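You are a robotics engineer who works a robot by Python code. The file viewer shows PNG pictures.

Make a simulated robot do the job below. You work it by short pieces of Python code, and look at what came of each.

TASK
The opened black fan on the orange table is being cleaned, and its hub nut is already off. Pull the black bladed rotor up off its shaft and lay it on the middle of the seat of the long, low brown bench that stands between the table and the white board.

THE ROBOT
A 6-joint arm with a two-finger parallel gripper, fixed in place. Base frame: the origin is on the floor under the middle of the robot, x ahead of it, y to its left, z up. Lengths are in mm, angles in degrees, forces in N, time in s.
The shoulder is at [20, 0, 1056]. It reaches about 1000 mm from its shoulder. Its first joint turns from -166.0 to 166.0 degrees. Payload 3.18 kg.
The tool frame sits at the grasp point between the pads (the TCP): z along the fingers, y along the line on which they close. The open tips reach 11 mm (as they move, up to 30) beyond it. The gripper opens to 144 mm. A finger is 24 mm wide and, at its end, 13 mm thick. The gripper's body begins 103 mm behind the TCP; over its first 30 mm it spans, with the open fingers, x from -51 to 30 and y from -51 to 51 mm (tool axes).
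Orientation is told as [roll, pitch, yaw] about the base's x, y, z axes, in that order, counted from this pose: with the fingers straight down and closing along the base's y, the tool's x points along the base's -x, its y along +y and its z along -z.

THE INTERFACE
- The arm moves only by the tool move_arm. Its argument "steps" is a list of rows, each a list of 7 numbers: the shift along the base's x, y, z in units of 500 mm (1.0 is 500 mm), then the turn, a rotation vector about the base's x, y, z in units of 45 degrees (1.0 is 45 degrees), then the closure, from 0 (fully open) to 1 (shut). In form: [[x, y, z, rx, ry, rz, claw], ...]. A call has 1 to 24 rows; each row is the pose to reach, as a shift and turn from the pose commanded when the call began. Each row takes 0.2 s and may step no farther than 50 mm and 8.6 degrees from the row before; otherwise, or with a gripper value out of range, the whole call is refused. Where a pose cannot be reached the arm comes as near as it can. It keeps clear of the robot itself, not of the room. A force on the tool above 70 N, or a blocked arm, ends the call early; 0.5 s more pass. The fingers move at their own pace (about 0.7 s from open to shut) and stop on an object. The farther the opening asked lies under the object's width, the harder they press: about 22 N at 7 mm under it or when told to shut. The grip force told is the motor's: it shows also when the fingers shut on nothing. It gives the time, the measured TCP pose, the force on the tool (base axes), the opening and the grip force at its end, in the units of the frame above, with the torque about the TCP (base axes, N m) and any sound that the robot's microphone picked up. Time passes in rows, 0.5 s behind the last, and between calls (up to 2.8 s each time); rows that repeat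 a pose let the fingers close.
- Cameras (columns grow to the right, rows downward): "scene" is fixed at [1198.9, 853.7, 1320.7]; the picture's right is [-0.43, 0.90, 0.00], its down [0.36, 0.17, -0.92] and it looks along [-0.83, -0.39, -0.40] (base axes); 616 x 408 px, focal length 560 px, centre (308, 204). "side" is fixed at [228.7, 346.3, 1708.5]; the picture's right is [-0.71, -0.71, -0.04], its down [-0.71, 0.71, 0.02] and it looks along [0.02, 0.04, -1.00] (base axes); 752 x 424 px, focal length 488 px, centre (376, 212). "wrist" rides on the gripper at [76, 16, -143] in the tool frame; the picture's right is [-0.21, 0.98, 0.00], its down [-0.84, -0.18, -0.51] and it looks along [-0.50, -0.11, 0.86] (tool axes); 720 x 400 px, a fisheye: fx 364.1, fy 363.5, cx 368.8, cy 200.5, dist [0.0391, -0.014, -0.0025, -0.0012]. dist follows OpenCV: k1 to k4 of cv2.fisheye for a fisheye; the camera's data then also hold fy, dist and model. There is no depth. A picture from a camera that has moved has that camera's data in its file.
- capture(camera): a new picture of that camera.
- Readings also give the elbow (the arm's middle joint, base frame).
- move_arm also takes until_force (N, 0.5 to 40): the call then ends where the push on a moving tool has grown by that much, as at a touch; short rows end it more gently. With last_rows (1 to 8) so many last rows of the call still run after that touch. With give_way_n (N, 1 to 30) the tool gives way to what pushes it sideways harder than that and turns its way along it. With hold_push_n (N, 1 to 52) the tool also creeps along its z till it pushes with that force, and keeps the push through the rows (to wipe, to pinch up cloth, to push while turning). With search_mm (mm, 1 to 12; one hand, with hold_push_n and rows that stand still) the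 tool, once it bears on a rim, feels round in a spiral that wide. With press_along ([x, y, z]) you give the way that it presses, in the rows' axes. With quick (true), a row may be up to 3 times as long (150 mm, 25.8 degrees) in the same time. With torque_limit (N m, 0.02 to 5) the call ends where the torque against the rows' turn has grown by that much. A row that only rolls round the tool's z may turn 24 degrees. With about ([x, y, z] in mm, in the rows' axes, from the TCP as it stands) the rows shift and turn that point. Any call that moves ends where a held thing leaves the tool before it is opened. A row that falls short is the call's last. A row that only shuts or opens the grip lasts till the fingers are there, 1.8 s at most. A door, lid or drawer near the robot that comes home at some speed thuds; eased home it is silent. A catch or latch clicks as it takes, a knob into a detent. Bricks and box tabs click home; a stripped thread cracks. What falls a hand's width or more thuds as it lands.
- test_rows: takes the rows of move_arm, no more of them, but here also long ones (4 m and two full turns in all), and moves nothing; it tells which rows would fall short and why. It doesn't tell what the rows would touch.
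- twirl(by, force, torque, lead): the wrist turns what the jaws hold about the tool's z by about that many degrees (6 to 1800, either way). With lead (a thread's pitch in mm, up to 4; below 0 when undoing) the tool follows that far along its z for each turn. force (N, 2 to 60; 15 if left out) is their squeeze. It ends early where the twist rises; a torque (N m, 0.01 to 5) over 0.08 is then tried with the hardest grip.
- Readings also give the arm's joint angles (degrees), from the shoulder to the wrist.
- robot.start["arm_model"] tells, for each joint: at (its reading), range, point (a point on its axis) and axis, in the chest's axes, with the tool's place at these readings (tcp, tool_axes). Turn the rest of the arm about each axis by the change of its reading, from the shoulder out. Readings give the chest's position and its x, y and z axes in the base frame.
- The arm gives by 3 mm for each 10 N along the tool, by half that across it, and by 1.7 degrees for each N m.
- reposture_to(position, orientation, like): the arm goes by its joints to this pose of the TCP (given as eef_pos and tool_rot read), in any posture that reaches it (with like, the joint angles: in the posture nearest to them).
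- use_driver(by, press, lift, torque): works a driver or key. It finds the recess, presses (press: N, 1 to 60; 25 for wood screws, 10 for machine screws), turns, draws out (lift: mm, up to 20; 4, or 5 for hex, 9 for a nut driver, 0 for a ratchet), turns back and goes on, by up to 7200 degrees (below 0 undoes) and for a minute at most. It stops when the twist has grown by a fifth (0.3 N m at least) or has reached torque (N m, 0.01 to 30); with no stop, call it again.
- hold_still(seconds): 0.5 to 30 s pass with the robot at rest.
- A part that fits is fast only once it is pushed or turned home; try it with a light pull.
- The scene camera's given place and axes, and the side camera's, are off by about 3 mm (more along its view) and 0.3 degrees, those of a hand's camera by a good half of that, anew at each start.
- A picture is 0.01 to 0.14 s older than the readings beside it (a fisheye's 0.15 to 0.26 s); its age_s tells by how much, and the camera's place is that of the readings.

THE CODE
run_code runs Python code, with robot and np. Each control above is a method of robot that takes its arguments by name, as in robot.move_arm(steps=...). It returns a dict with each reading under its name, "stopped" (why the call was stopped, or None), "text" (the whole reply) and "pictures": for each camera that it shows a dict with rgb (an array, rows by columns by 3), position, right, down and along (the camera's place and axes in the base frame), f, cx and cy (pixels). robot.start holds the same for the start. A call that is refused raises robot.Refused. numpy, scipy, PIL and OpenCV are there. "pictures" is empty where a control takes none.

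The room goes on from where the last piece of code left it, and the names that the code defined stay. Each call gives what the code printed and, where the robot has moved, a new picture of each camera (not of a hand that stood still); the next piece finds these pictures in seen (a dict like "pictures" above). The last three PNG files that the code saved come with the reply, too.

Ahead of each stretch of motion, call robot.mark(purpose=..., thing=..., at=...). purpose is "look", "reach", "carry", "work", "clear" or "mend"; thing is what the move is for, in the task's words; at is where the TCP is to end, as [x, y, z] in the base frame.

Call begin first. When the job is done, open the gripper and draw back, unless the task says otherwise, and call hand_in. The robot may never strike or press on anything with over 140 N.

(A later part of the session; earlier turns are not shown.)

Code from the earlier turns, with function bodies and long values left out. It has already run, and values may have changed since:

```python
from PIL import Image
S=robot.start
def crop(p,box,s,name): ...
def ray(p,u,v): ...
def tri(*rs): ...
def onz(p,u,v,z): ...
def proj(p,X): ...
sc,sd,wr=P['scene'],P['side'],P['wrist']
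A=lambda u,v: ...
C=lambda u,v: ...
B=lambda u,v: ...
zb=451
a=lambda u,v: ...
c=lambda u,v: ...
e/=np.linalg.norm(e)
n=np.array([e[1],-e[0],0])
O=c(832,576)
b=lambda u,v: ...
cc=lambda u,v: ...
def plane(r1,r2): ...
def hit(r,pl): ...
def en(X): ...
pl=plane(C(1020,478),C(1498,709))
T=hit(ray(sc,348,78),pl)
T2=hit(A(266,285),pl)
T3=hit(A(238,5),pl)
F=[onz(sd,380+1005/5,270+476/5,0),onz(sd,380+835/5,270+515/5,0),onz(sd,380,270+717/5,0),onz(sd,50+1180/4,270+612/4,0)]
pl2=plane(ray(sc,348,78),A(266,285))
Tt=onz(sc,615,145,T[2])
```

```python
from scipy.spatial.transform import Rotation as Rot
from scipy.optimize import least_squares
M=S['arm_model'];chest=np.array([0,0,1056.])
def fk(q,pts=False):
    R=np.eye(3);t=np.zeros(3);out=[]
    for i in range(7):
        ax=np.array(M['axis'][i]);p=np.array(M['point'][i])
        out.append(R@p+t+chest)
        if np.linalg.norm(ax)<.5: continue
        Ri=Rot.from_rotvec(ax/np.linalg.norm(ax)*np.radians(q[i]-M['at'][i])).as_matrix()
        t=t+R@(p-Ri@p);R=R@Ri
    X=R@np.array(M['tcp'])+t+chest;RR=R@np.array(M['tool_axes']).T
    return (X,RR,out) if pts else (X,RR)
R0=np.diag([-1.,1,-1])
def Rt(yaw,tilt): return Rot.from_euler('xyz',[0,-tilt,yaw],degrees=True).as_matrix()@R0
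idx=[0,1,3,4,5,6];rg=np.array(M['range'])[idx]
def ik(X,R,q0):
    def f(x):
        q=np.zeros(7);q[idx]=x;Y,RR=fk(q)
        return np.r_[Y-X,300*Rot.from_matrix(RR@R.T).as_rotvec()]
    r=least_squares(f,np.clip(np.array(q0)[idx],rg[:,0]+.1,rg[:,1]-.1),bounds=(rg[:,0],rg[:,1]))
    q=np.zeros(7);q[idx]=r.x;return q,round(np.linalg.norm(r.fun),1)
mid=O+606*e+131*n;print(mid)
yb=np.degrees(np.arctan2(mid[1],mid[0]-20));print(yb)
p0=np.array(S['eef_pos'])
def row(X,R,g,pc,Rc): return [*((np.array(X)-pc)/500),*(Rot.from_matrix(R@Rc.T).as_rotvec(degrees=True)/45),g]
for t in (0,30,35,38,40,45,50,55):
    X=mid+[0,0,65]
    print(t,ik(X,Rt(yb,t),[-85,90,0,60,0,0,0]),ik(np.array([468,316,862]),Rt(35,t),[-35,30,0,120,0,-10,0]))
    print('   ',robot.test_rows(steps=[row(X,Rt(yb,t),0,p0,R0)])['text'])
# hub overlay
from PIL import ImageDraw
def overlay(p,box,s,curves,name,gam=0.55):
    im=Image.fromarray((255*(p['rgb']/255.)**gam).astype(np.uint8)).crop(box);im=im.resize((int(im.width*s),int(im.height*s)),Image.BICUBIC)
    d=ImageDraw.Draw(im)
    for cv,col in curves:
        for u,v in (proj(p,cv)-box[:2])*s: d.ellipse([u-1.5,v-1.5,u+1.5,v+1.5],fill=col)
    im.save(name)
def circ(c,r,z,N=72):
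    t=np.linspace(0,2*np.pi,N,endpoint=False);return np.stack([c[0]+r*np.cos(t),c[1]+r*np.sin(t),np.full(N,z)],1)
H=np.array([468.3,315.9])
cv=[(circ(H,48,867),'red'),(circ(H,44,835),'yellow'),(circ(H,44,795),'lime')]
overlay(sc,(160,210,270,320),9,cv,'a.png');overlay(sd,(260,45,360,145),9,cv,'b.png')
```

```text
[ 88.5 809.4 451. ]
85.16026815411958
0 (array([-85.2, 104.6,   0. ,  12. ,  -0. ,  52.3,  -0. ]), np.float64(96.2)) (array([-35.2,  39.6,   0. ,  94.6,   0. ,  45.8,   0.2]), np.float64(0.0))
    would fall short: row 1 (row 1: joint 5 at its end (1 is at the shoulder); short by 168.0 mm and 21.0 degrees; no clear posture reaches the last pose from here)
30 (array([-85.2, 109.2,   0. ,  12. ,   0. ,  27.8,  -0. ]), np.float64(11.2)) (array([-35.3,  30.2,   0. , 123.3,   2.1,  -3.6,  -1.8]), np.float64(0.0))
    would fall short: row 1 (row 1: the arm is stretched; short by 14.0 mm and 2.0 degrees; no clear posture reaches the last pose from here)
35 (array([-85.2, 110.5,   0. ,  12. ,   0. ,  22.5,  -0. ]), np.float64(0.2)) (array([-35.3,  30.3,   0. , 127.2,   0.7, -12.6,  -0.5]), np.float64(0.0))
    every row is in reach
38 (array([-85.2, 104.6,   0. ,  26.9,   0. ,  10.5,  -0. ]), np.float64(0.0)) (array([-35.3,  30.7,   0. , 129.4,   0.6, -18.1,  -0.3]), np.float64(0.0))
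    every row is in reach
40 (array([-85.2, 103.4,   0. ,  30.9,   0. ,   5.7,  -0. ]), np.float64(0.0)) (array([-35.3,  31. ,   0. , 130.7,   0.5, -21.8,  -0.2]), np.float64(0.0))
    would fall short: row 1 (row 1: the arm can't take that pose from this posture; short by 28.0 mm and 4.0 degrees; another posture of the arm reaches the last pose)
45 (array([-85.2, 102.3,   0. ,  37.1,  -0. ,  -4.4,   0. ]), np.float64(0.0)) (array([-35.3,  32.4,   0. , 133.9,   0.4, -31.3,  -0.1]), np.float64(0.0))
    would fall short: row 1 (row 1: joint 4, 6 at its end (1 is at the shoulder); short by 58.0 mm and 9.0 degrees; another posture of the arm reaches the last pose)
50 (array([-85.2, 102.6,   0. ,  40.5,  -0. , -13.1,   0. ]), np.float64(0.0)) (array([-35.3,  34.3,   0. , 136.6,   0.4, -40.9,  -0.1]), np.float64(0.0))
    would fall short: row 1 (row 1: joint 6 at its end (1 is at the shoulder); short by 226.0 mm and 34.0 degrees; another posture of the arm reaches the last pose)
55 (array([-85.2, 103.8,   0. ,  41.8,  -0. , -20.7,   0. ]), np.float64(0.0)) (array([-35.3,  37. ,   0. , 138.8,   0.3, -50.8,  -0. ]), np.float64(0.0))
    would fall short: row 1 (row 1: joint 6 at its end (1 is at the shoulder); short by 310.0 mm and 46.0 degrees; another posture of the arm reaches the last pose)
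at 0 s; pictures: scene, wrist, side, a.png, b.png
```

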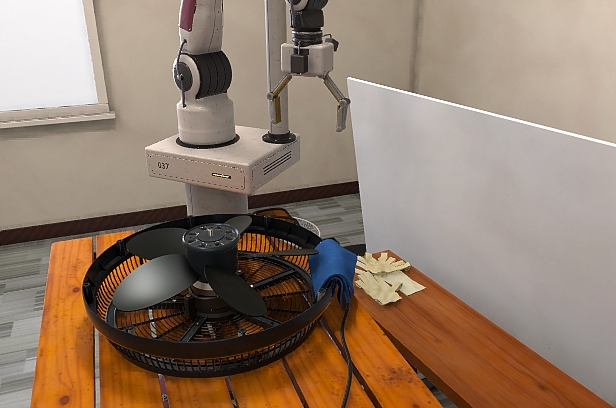

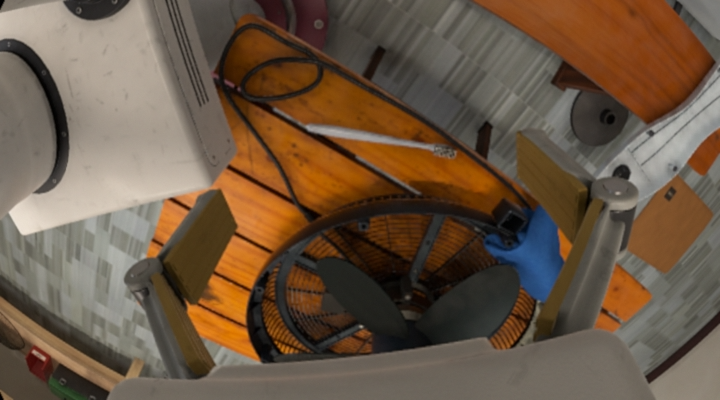

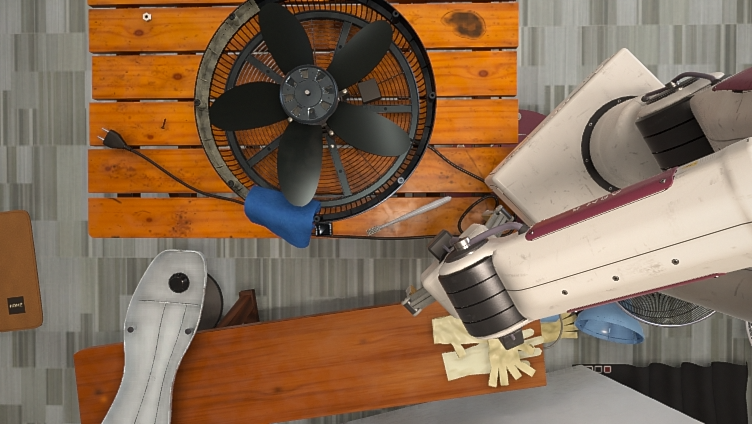

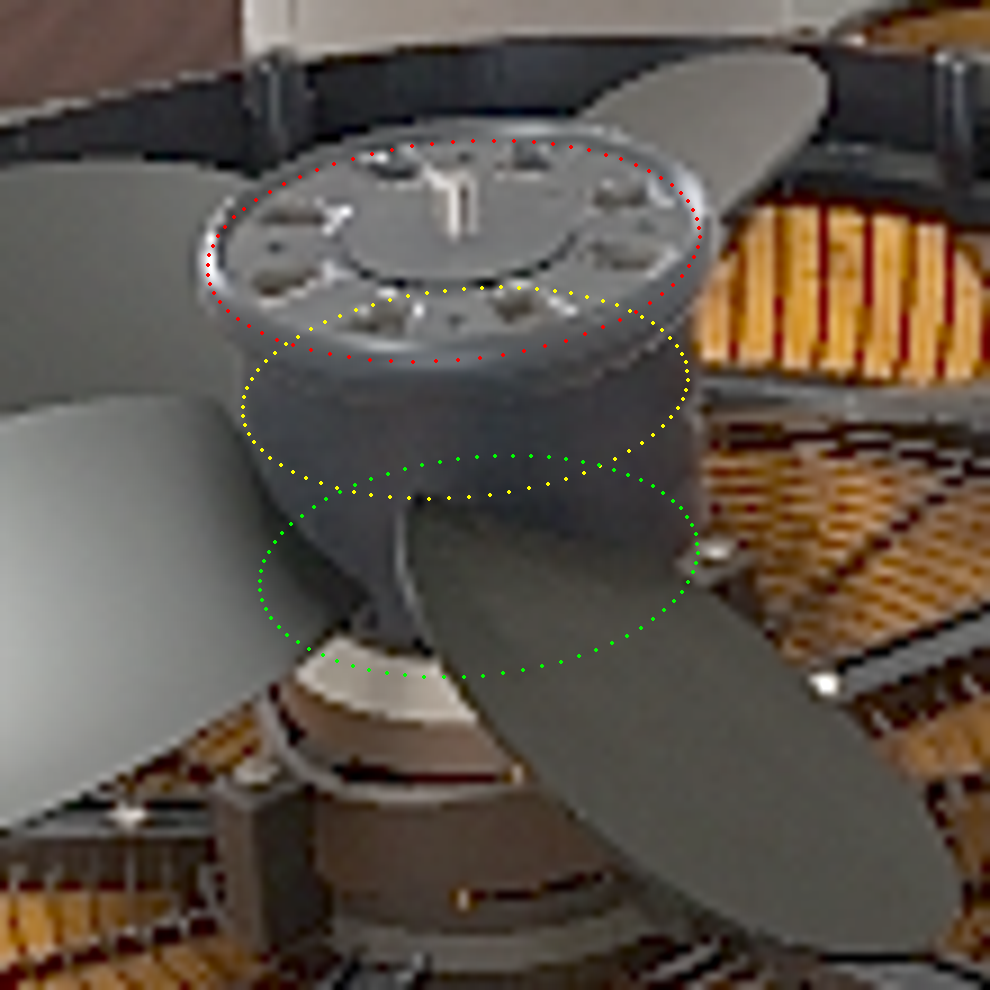

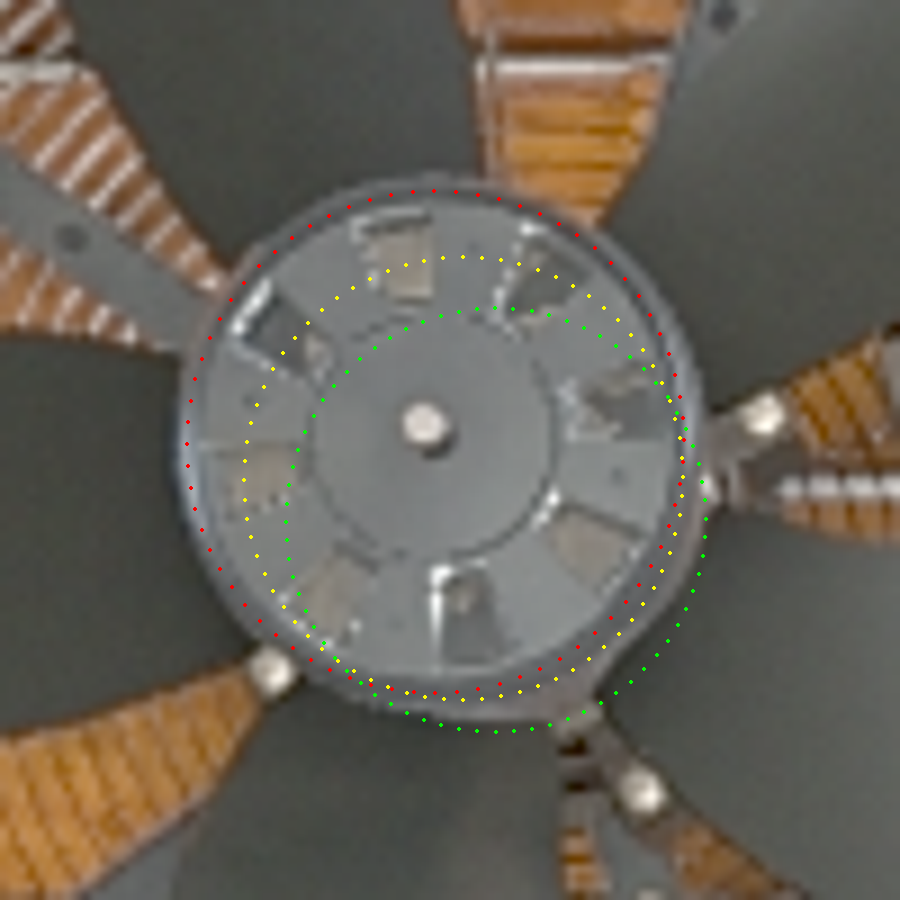

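```python
print('pole',onz(sc,279,137,888))
TILT=48
def yaw_of(X): return np.degrees(np.arctan2(X[1],X[0]-20))
H=np.array([468.3,315.2])
yg=yaw_of(H);Rg=Rt(yg,TILT);ax=Rg[:,2];hd=np.array([np.cos(np.radians(yg)),np.sin(np.radians(yg)),0])
G=np.r_[H,864]-4*ax;PRE=G-35*hd+[0,0,60]
print(G,PRE,yg)
qpre,er=ik(PRE,Rg,[-35,30,0,130,0,-30,0]);print(qpre,er,ik(G,Rg,qpre))
q0=np.array(M['at'])
for s in np.linspace(0,1,9):
    X,R=fk(q0+(qpre-q0)*s);print(X,'cam',X+R@[95,16,-143])
q=qpre
for X in [G+[0,0,60],G+[0,0,125],[350,520,985],[200,680,930],[120,750,800],[100,780,680],[88,806,560],[88,806,515],[88,806,495]]:
    X=np.array(X,float);q,er=ik(X,Rt(yaw_of(X),TILT),q);print(X,q,er,'en',en(X),'table',round((X[1]-X[0]-206)/2**.5))
```

```text
pole [-65.4 169.6 888. ]
[465.9 313.5 866.7] [437.2 293.4 926.7] 35.11107574748766
[-35.1  20.1   0.  141.7  -0.  -29.8  -0. ] 0.0 (array([-35.1,  32.5,   0. , 136.2,  -0. , -36.7,  -0. ]), np.float64(0.0))
[116.5 339.5 991.2] cam [  21.5  355.5 1134.2]
[154.6 355.4 971.1] cam [  53.4  350.2 1110.6]
[195.3 365.6 954.4] cam [  86.5  340.9 1085.8]
[237.7 369.6 941.2] cam [ 120.5  327.7 1060.5]
[280.7 367.1 931.5] cam [ 154.9  311.  1035.2]
[323.2 358.1 925.3] cam [ 189.5  290.7 1010.9]
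[364.2 342.6 922.5] cam [223.9 266.9 988.2]
[402.5 320.9 923. ] cam [257.3 239.6 968.3]
[437.2 293.4 926.7] cam [289.1 208.8 951.8]
[465.9 313.5 926.7] [-35.1  22.9   0.  135.6  -0.  -26.5  -0. ] 0.0 en [427.6 728.1 926.7] table -253
[465.9 313.5 991.7] [-35.1  13.6   0.  132.9  -0.  -14.6   0. ] 0.0 en [427.6 728.1 991.7] table -253
[350. 520. 985.] [-57.6  22.    0.  120.5  -0.  -10.5   0. ] 0.0 en [526.2 512.8 985. ] table -25
[200. 680. 930.] [-75.2  36.9   0.  104.7  -0.   -9.6   0. ] 0.0 en [567.1 297.3 930. ] table 194
[120. 750. 800.] [-82.4  56.2   0.   91.8  -0.  -16.    0. ] 0.0 en [576.5 191.4 800. ] table 300
[100. 780. 680.] [-84.1  73.3   0.   77.3  -0.  -18.6   0. ] 0.0 en [589.  157.6 680. ] table 335
[ 88. 806. 560.] [-85.2  93.3   0.   52.5  -0.  -13.9   0. ] 0.0 en [602.9 132.6 560. ] table 362
[ 88. 806. 515.] [-85.2 101.8   0.   41.   -0.  -10.8   0. ] 0.0 en [602.9 132.6 515. ] table 362
[ 88. 806. 495.] [-85.2 106.6   0.   33.5  -0.   -8.1   0. ] 0.0 en [602.9 132.6 495. ] table 362
at 0 s; pictures: none, as the robot has not moved
```

```python
robot.mark(purpose='reach',thing='black bladed rotor',at=G.round(1).tolist())
r=robot.reposture_to(position=PRE.tolist(),orientation=[0,-TILT,float(yg)],like=qpre.tolist())
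print(r['text'])
```

```text
clock: 3.5
eef_pos: [437.4, 293.7, 926.9]
tool_rot: [0.3, -47.9, 35.1]
force: [-0.5, 0.9, 0.1]
torque: [-0.01, 0.01, 0.01]
gripper_width: 143.7
grasp_force: 0.1
joint angles: [-34.9, 20.1, 0.0, 141.6, -1.0, -29.4, 0.7]
elbow: [161.2, 97.2, 1414.2]
chest position: [0.9, 0.6, 1055.9]
chest axes: [[1.0, 0.0, 0.0], [0.0, 1.0, 0.0], [0.0, 0.0, 1.0]]
at 3 s; pictures: scene, wrist, side
```

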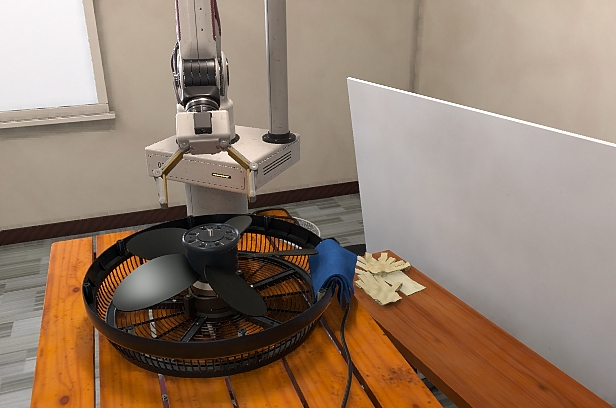

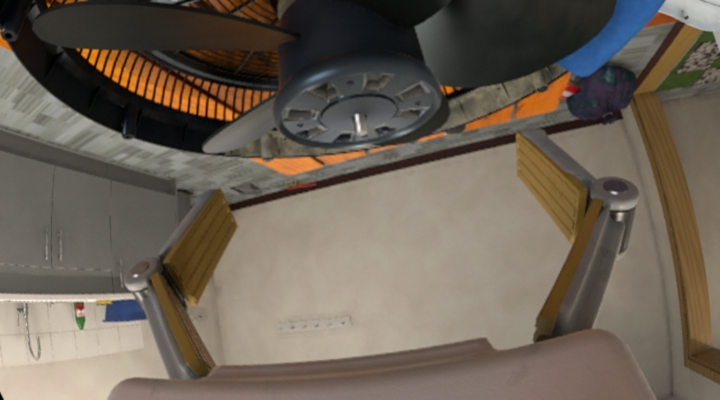

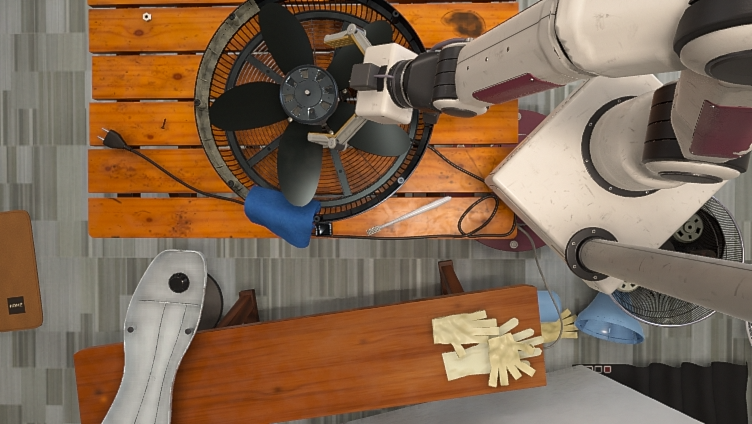

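```python
w1,sd1,sc1=seen['wrist'],seen['side'],seen['scene']
cv=[(circ(H,50.5,866.5),'red'),(circ(H,45.5,835),'yellow'),(circ(H,4,882,12),'lime'),(circ(H,4,871,12),'cyan')]
overlay(w1,(250,0,480,170),6,cv,'a.png',0.7)
pc=np.array(r['eef_pos']);Rc=Rot.from_euler('xyz',r['tool_rot'],degrees=True).as_matrix()@R0
tips=np.array([pc+Rc@[x,y,z] for x in(-12,12) for y in(-72,72) for z in (11,)])
overlay(sc1,(140,130,280,260),7,[(tips,'red')],'b.png',0.8)
overlay(sd1,(270,10,400,160),7,[(tips,'red')],'c.png',0.8)
print(en(onz(sd1,535,284,451)),en(onz(sd1,546.5,385,451)))
```

```text
[-10.3 261.1 451. ] [ -0.3   0.5 451. ]
at 3 s; pictures: a.png, b.png, c.png
```

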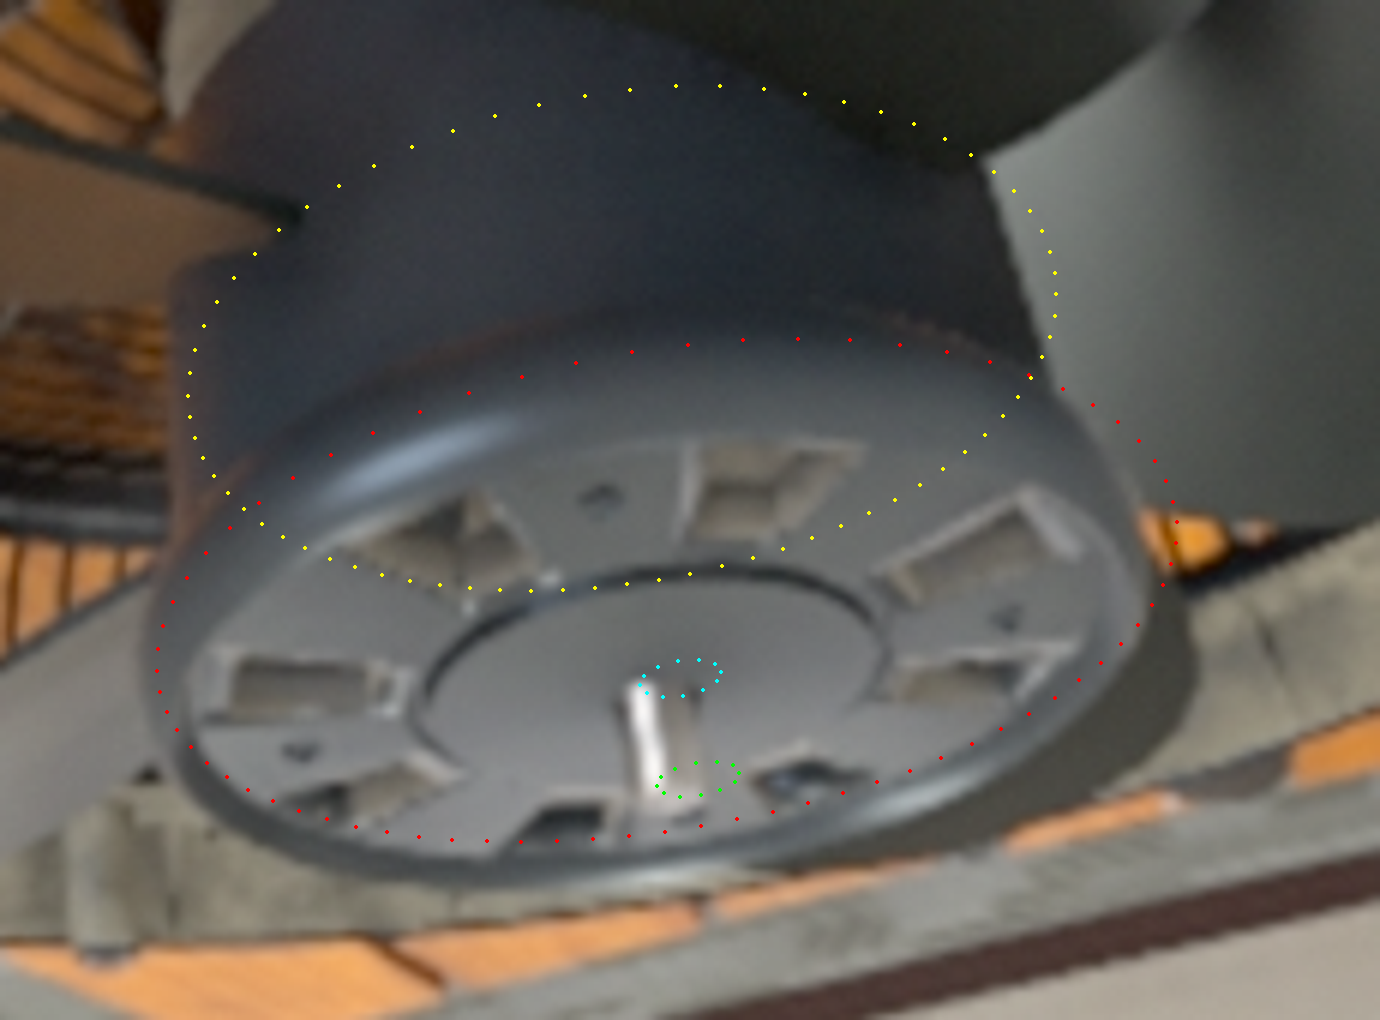

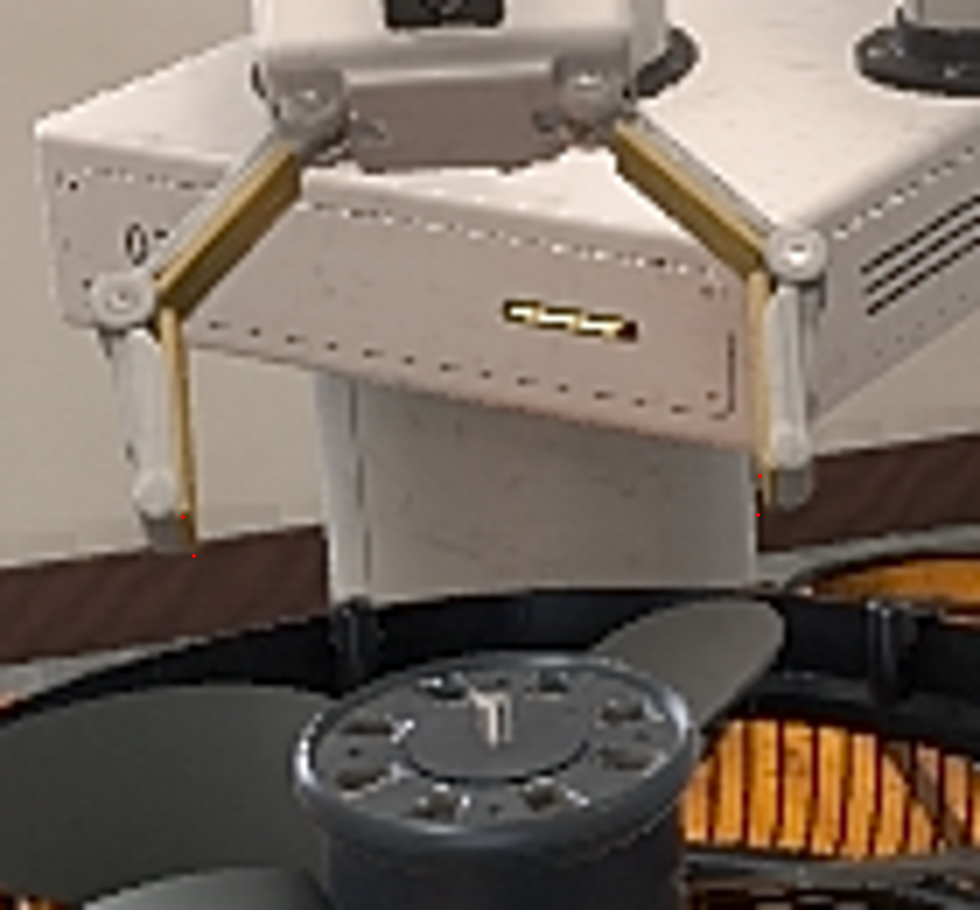

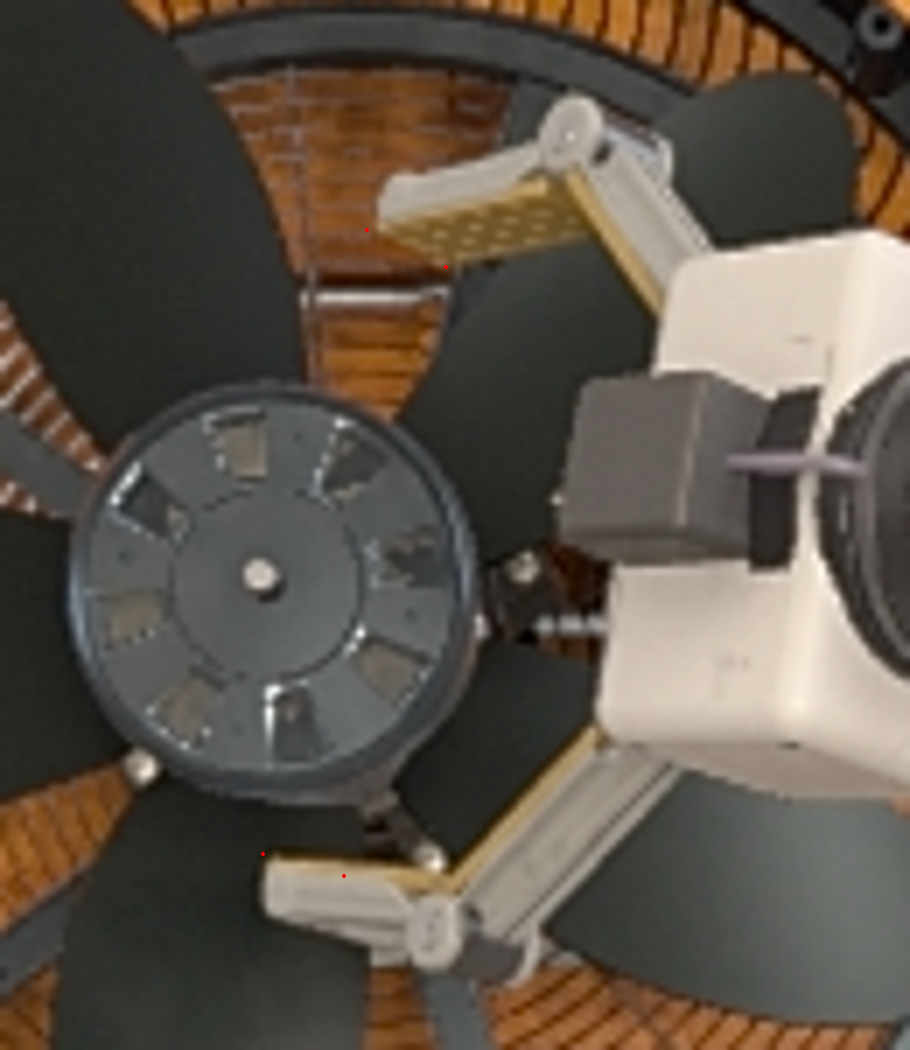

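```python
lat=Rg[:,1]
G=G-1.5*lat+1.0*hd+[0,0,-0.7]
cmdP=PRE.copy();cmdR=Rg.copy()
def go(poses,**kw):
    global cmdP,cmdR
    rr=robot.move_arm(steps=[row(X,R,g,cmdP,cmdR) for X,R,g in poses],**kw)
    if rr['stopped'] is None: cmdP,cmdR=np.array(poses[-1][0],float),poses[-1][1]
    else:
        cmdP=np.array(rr['eef_pos']);cmdR=Rot.from_euler('xyz',rr['tool_rot'],degrees=True).as_matrix()@R0
    print(rr['text']);return rr
sm=lambda s:s*s*(3-2*s)
robot.mark(purpose='reach',thing='black bladed rotor',at=G.round(1).tolist())
r=go([(PRE+(G-PRE)*sm(s),Rg,0.1*s) for s in np.linspace(0,1,7)[1:]])
```

```text
clock: 5.0
eef_pos: [466.4, 311.8, 865.2]
tool_rot: [0.2, -48.2, 35.2]
force: [0.0, 0.0, 0.9]
torque: [0.02, 0.04, -0.02]
gripper_width: 129.6
grasp_force: 0.0
joint angles: [-34.8, 32.8, 0.0, 136.3, -0.6, -37.3, 0.3]
elbow: [222.4, 138.7, 1364.9]
joints allow a turn about the tool's z of: [170.0, -170.0]
chest position: [0.9, 0.6, 1055.9]
chest axes: [[1.0, 0.0, 0.0], [0.0, 1.0, 0.0], [0.0, 0.0, 1.0]]
at 5 s; pictures: scene, wrist, side
```

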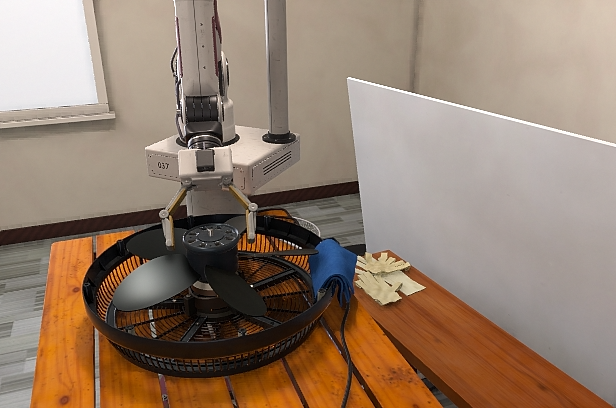

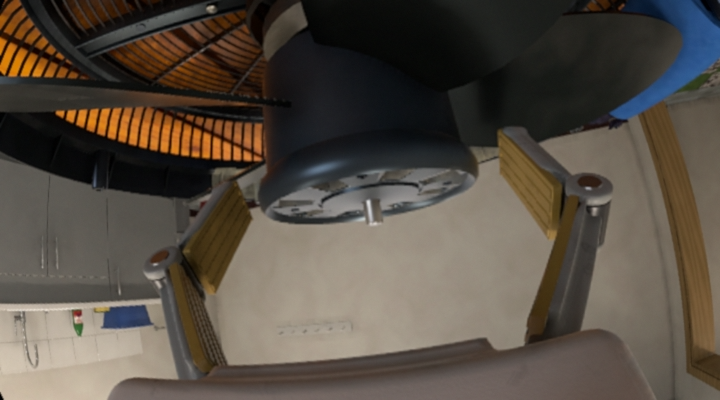

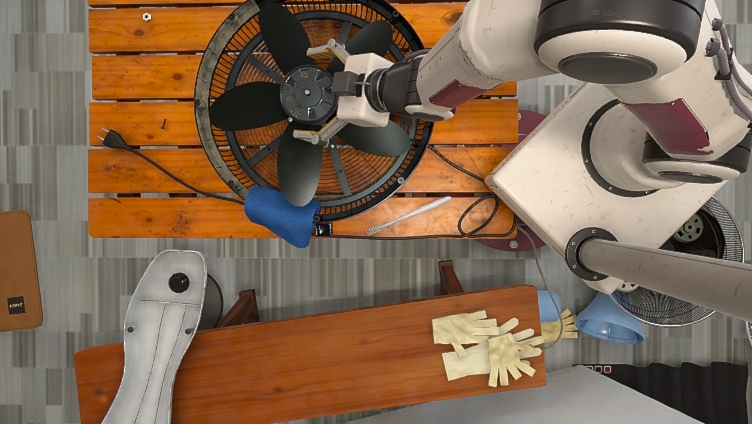

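```python
w2=seen['wrist']
robot.mark(purpose='reach',thing='black bladed rotor',at=G.round(1).tolist())
r=go([(G,Rg,1.0)])
```

```text
clock: 6.3
eef_pos: [466.4, 311.0, 866.2]
tool_rot: [0.0, -48.3, 35.2]
force: [-2.2, -0.6, 0.7]
mean force: [-1.14, 0.09, 0.6]
torque: [0.03, -0.06, 0.02]
gripper_width: 100.0
grasp_force: 21.6
joint angles: [-34.9, 32.7, 0.0, 136.4, -0.6, -37.3, 0.3]
elbow: [219.3, 139.6, 1367.2]
joints allow a turn about the tool's z of: [170.0, -170.0]
chest position: [0.8, 0.6, 1055.9]
chest axes: [[1.0, 0.0, 0.0001], [0.0, 1.0, 0.0], [-0.0001, 0.0, 1.0]]
at 6 s; pictures: scene, wrist, side
```

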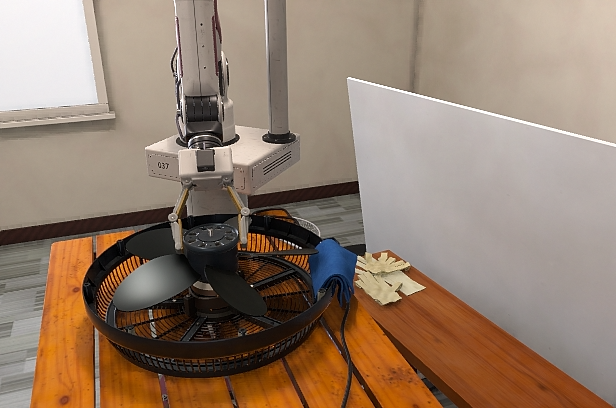

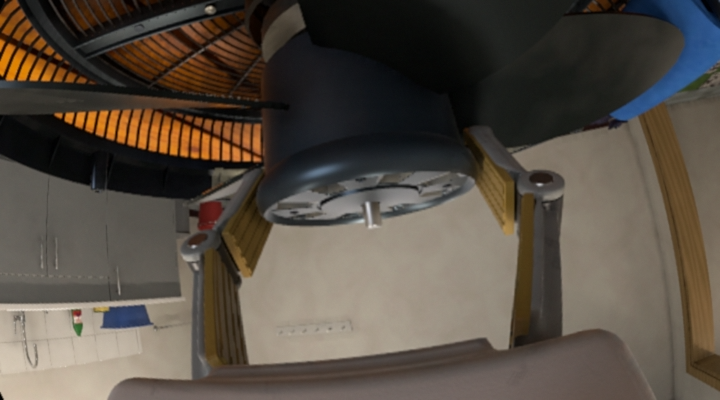

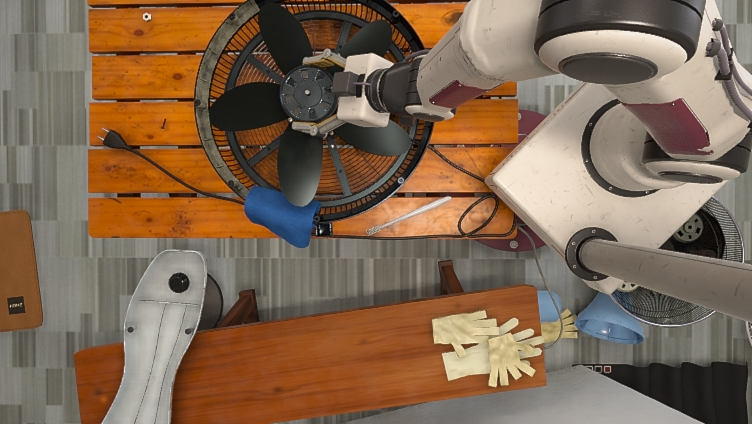

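```python
w3=seen['wrist']
robot.mark(purpose='work',thing='black bladed rotor',at=(G+[0,0,115]).round(1).tolist())
r=go([(G+[0,0,z],Rg,1.0) for z in (2,5,9,14,19,24,29,34,39,44)],until_force=25)
```

```text
clock: 8.8
eef_pos: [466.7, 313.7, 909.2]
tool_rot: [0.1, -48.1, 35.2]
force: [0.4, 0.6, -3.1]
torque: [0.0, 0.0, -0.01]
gripper_width: 100.0
grasp_force: 21.6
joint angles: [-34.9, 25.6, 0.0, 135.9, -0.7, -29.7, 0.4]
elbow: [187.1, 117.2, 1395.3]
joints allow a turn about the tool's z of: [170.0, -170.0]
chest position: [0.9, 0.6, 1055.9]
chest axes: [[1.0, 0.0, 0.0], [0.0, 1.0, 0.0], [0.0, 0.0, 1.0]]
heard: pop
at 9 s; pictures: scene, wrist, side
```

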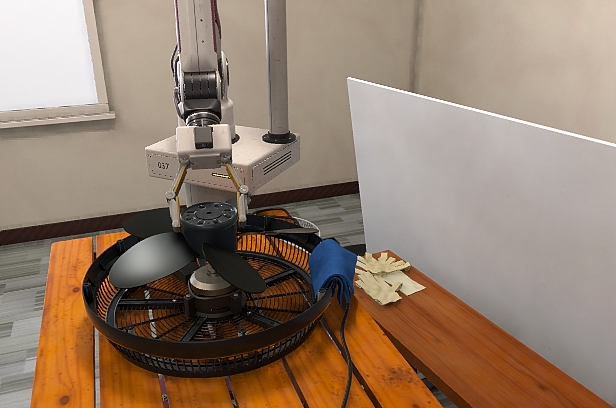

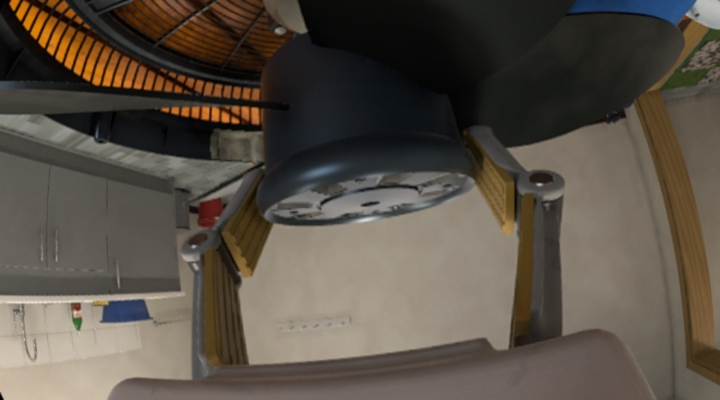

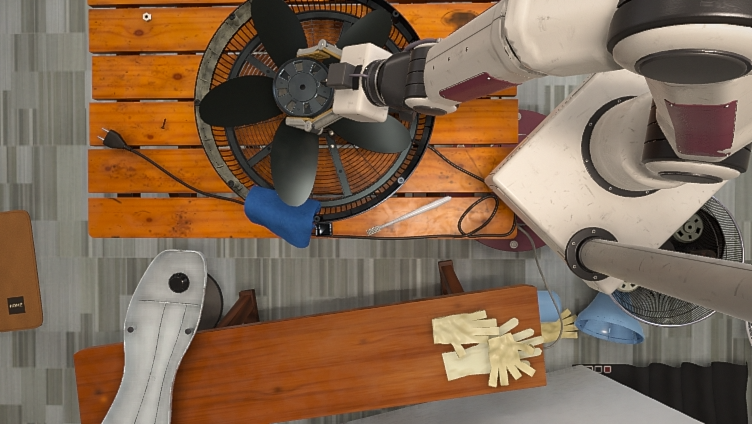

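```python
robot.mark(purpose='work',thing='black bladed rotor',at=(G+[0,0,118]).round(1).tolist())
r=go([(G+[0,0,44+74*sm(s)],Rg,1.0) for s in np.linspace(0,1,8)[1:]])
```

```text
clock: 10.6
eef_pos: [466.8, 313.3, 983.9]
tool_rot: [0.1, -48.1, 35.2]
force: [0.3, 0.1, -2.7]
torque: [0.02, 0.01, 0.01]
gripper_width: 100.0
grasp_force: 21.9
joint angles: [-34.8, 14.7, 0.0, 133.3, -1.5, -16.2, 1.2]
elbow: [131.9, 77.4, 1426.2]
joints allow a turn about the tool's z of: [170.0, -170.0]
chest position: [0.9, 0.6, 1055.9]
chest axes: [[1.0, 0.0, 0.0], [0.0, 1.0, 0.0], [0.0, 0.0, 1.0]]
at 11 s; pictures: scene, wrist, side
```

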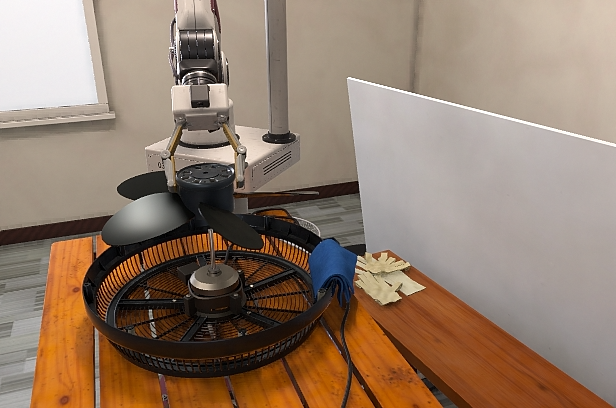

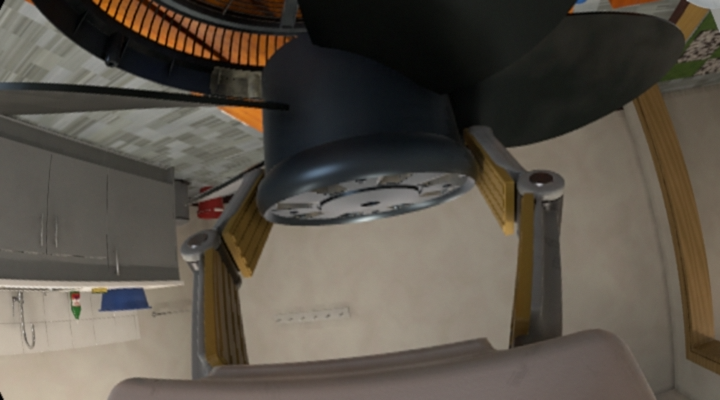

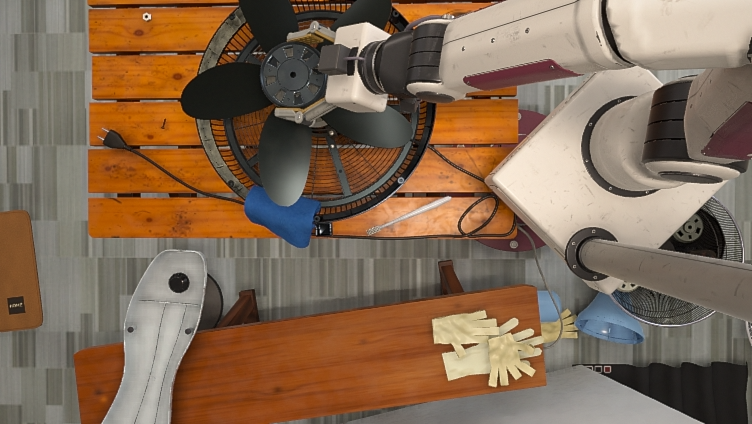

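```python
from scipy.interpolate import PchipInterpolator
hb=np.array([np.cos(np.radians(yb)),np.sin(np.radians(yb)),0])
PL=mid-2*hb+[0,0,65]
W=np.array([cmdP,[350,520,985],[200,680,945],[120,750,800],[98,785,670],PL+[0,0,35]],float)
sW=np.r_[0,np.cumsum(np.linalg.norm(np.diff(W,axis=0),axis=1))];sp=PchipInterpolator(sW,W)
v=np.ones(24);v[:4]=[.2,.45,.7,.9];v[-5:]=[.9,.72,.52,.32,.12]
pts=sp(np.cumsum(v)/v.sum()*sW[-1])
path=[(X,Rt(yaw_of(X),TILT),1.0) for X in pts]
q=np.array(r['joint angles']);prev=cmdP
for X,R,g in path:
    q,er=ik(X,R,q);print(X,round(np.linalg.norm(X-prev)),q,er,'n',round(en(X)[1]),'table',round((X[1]-X[0]-206)/2**.5));prev=X
print(robot.test_rows(steps=[row(X,R,g,cmdP,cmdR) for X,R,g in path])['text'])
print('cloth',tri(b(640,1235),cc(1435,325)),tri(b(665,1090),cc(1300,245)))
```

```text
[463.9 321.4 984.1] 9 [-35.9  14.9   0.  132.8  -0.  -15.8   0. ] 0.0 n 722 table -246
[455.4 340.5 984.3] 21 [-38.   15.4   0.  132.   -0.  -15.4   0. ] 0.0 n 704 table -227
[441.4 369.7 984.6] 32 [-41.3  16.2   0.  130.6  -0.  -14.8   0. ] 0.0 n 675 table -196
[422.2 406.3 984.8] 41 [-45.3  17.3   0.  128.6  -0.  -14.    0. ] 0.0 n 638 table -157
[399.5 445.6 984.9] 45 [-49.6  18.8   0.  126.1  -0.  -12.9   0. ] 0.0 n 597 table -113
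[375.4 483.4 985. ] 45 [-53.7  20.3   0.  123.4  -0.  -11.8   0. ] 0.0 n 555 table -69
[350.1 519.8 985. ] 44 [-57.6  22.    0.  120.5  -0.  -10.5   0. ] 0.0 n 513 table -26
[321.6 555.9 982.9] 46 [-61.5  24.    0.  117.4  -0.   -9.4   0. ] 0.0 n 469 table 20
[289.4 591.8 977.1] 49 [-65.5  26.5   0.  114.2  -0.   -8.7   0. ] 0.0 n 421 table 68
[256.2 625.9 968.3] 48 [-69.3  29.4   0.  110.8  -0.   -8.2   0. ] 0.0 n 375 table 116
[224.9 656.4 957. ] 45 [-72.7  32.5   0.  107.3  -0.   -7.8   0. ] 0.0 n 331 table 159
[198.2 681.7 943.9] 39 [-75.3  35.6   0.  104.1  -0.   -7.7   0. ] 0.0 n 295 table 196
[174.  702.7 919.4] 40 [-77.6  39.6   0.  101.4  -0.   -9.    0. ] 0.0 n 263 table 228
[151.3 720.9 881.6] 48 [-79.7  44.9   0.   98.8  -0.  -11.6   0. ] 0.0 n 234 table 257
[132.2 737.1 837.8] 50 [-81.3  50.9   0.   95.4  -0.  -14.3   0. ] 0.0 n 209 table 282
[118.9 751.5 795.6] 47 [-82.5  56.8   0.   91.3  -0.  -16.2   0. ] 0.0 n 190 table 302
[109.8 764.4 753.7] 45 [-83.3  62.8   0.   86.5  -0.  -17.4   0. ] 0.0 n 175 table 317
[102.9 775.8 709.8] 46 [-83.9  69.2   0.   80.9  -0.  -18.1   0. ] 0.0 n 162 table 330
[ 97.5 786.  665.6] 46 [-84.4  75.7   0.   74.3  -0.  -18.    0. ] 0.0 n 152 table 341
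[ 93.5 794.3 626. ] 41 [-84.7  81.9   0.   67.3  -0.  -17.2   0. ] 0.0 n 144 table 350
[ 90.9 800.3 594. ] 33 [-84.9  87.2   0.   60.8  -0.  -16.    0. ] 0.0 n 138 table 356
[ 89.3 804.3 570.7] 24 [-85.1  91.3   0.   55.3  -0.  -14.6   0. ] 0.0 n 135 table 360
[ 88.6 806.6 556.4] 15 [-85.1  94.    0.   51.5  -0.  -13.5   0. ] 0.0 n 133 table 362
[ 88.4 807.4 551. ] 5 [-85.2  95.1   0.   50.   -0.  -13.1   0. ] 0.0 n 132 table 363
every row is in reach
cloth (array([285.3, 522.5, 788.5]), [4.4, 4.4]) (array([312.7, 473.6, 825.7]), [6.6, 6.6])
at 11 s; pictures: scene, wrist, side
```

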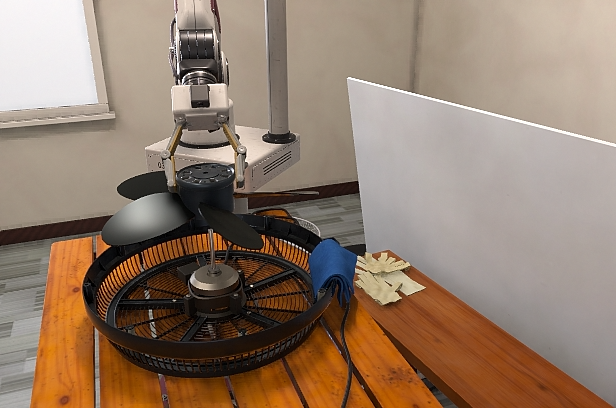

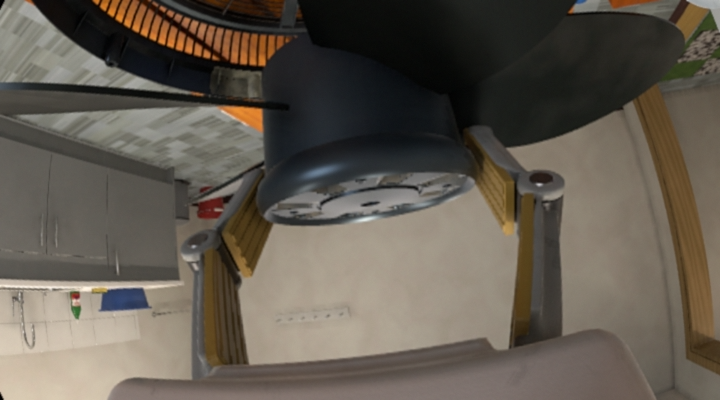

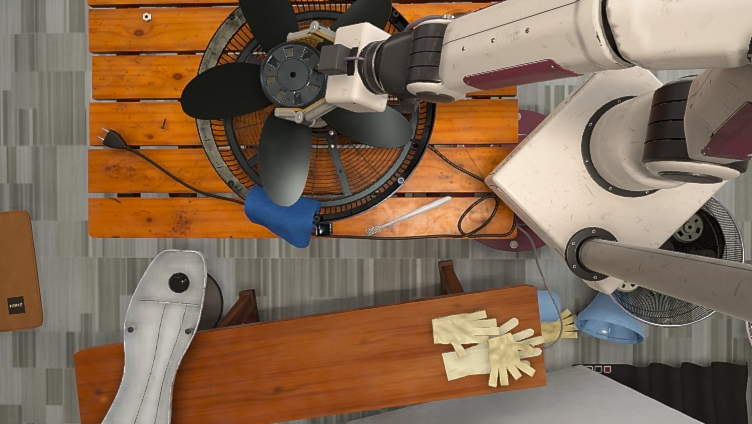

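```python
uu=np.linspace(0,sW[-1],2000);PP=sp(uu);al=np.r_[0,np.cumsum(np.linalg.norm(np.diff(PP,axis=0),axis=1))]
pts=sp(np.interp(np.cumsum(v)/v.sum()*al[-1],al,uu))
path=[(X,Rt(yaw_of(X),TILT),1.0) for X in pts]
robot.mark(purpose='carry',thing='black bladed rotor',at=PL.round(1).tolist())
r=go(path)
```

```text
clock: 15.8
eef_pos: [89.5, 807.2, 551.3]
tool_rot: [0.1, -47.9, 84.8]
force: [0.0, 0.2, -1.7]
torque: [-0.02, -0.01, 0.0]
gripper_width: 100.0
grasp_force: 21.5
joint angles: [-85.1, 95.0, 0.0, 50.0, 0.4, -12.9, -0.2]
elbow: [51.1, 387.0, 982.7]
joints allow a turn about the tool's z of: [170.0, -170.0]
chest position: [0.9, 0.6, 1055.9]
chest axes: [[1.0, 0.0, 0.0], [0.0, 1.0, 0.0], [0.0, 0.0, 1.0]]
at 16 s; pictures: scene, wrist, side
```

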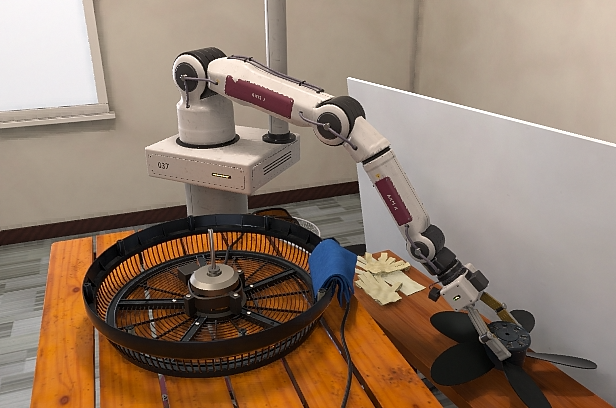

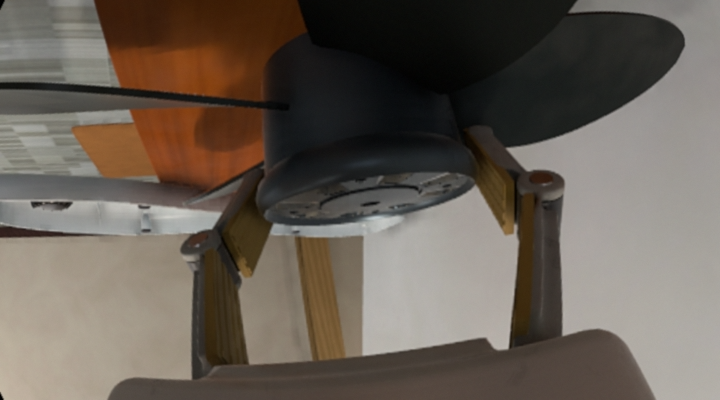

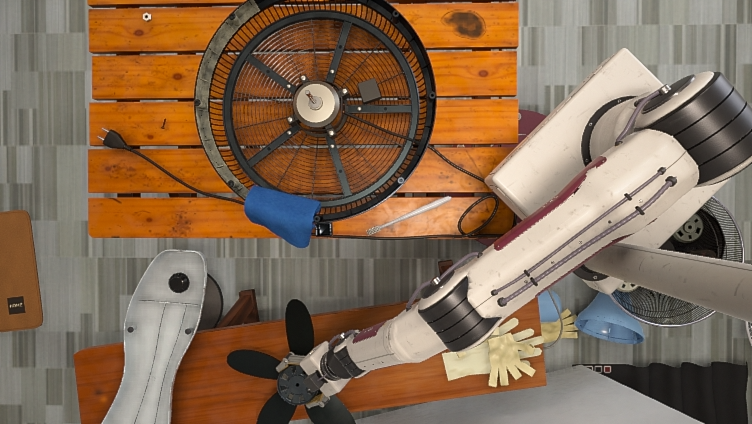

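```python
print('hub in side view',en(onz(seen['side'],294.5,385.5,556)))
robot.mark(purpose='carry',thing='black bladed rotor',at=PL.round(1).tolist())
P0=cmdP.copy();Rb=cmdR.copy()
r=go([(P0-[0,0,z],Rb,1.0) for z in (5,10,15,20,24,27,29.5,32,34,36,38,40,42,44,46)],until_force=4)
```

```text
hub in side view [615.7 126.4 556. ]
clock: 19.0
eef_pos: [88.4, 807.4, 511.9]
tool_rot: [0.3, -47.9, 84.9]
force: [-0.6, 0.5, 0.4]
torque: [0.08, 0.06, 0.03]
gripper_width: 100.0
grasp_force: 21.9
joint angles: [-85.2, 102.8, 0.0, 39.2, 0.9, -9.9, -0.6]
elbow: [48.3, 373.3, 931.4]
joints allow a turn about the tool's z of: [170.0, -170.0]
chest position: [0.9, 0.6, 1055.9]
chest axes: [[1.0, 0.0, 0.0], [0.0, 1.0, 0.0], [0.0, 0.0, 1.0]]
stopped in row 14: the force on the tool changed by as much as was asked; the commanded pose now lies on the row's line, as far along as the tool got
at 19 s; pictures: scene, wrist, side
```

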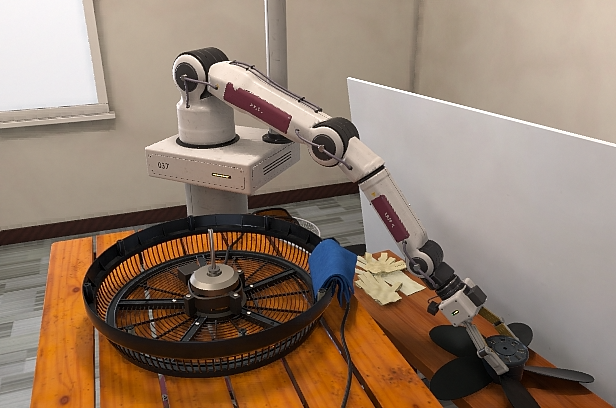

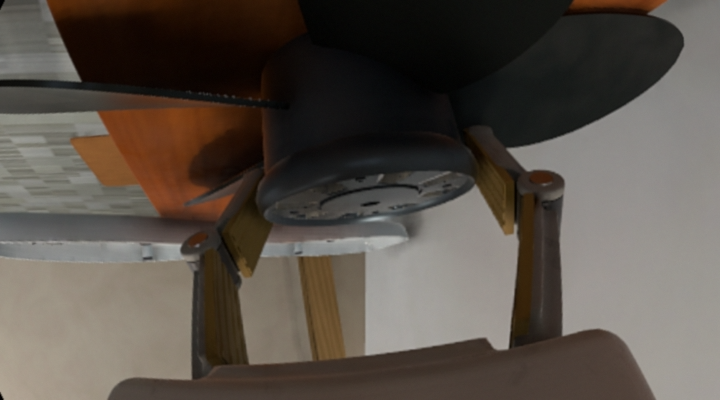

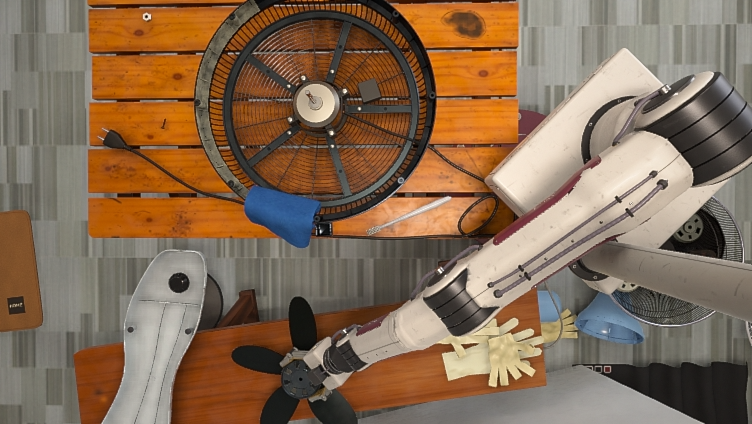

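```python
P0=cmdP.copy();Rb=cmdR.copy();END=P0-90*hb+[0,0,190]
robot.mark(purpose='clear',thing='black bladed rotor',at=END.round(1).tolist())
r=go([(P0,Rb,0.0)])
if r['gripper_width']>135:
    r=go([(P0+(END-P0)*sm(s),Rb,0.0) for s in np.linspace(0,1,10)[1:]])
crop(seen['side'],(200,280,400,424),6,'a.png')
crop(seen['scene'],(400,280,616,408),6,'b.png')
```

```text
clock: 20.0
eef_pos: [88.1, 807.2, 511.7]
tool_rot: [0.2, -47.9, 84.8]
force: [0.1, 0.5, -0.3]
mean force: [-0.14, 0.01, -0.03]
torque: [0.02, 0.01, -0.04]
gripper_width: 143.5
grasp_force: 0.1
joint angles: [-85.2, 102.8, 0.0, 39.2, 0.2, -9.9, 0.0]
elbow: [48.3, 373.3, 931.4]
joints allow a turn about the tool's z of: [170.0, -170.0]
chest position: [0.9, 0.6, 1055.9]
chest axes: [[1.0, 0.0, 0.0], [0.0, 1.0, 0.0], [0.0, 0.0, 1.0]]
clock: 22.3
eef_pos: [81.3, 717.6, 702.1]
tool_rot: [0.2, -47.9, 84.8]
force: [0.0, 0.6, 0.0]
torque: [0.02, -0.03, 0.02]
gripper_width: 143.5
grasp_force: 0.1
joint angles: [-85.0, 65.4, 0.0, 95.0, -0.1, -28.4, 0.2]
elbow: [49.7, 371.8, 1182.3]
joints allow a turn about the tool's z of: [170.0, -170.0]
chest position: [0.9, 0.6, 1055.9]
chest axes: [[1.0, 0.0, 0.0], [0.0, 1.0, 0.0], [0.0, 0.0, 1.0]]
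at 22 s; pictures: scene, wrist, side, a.png, b.png
```

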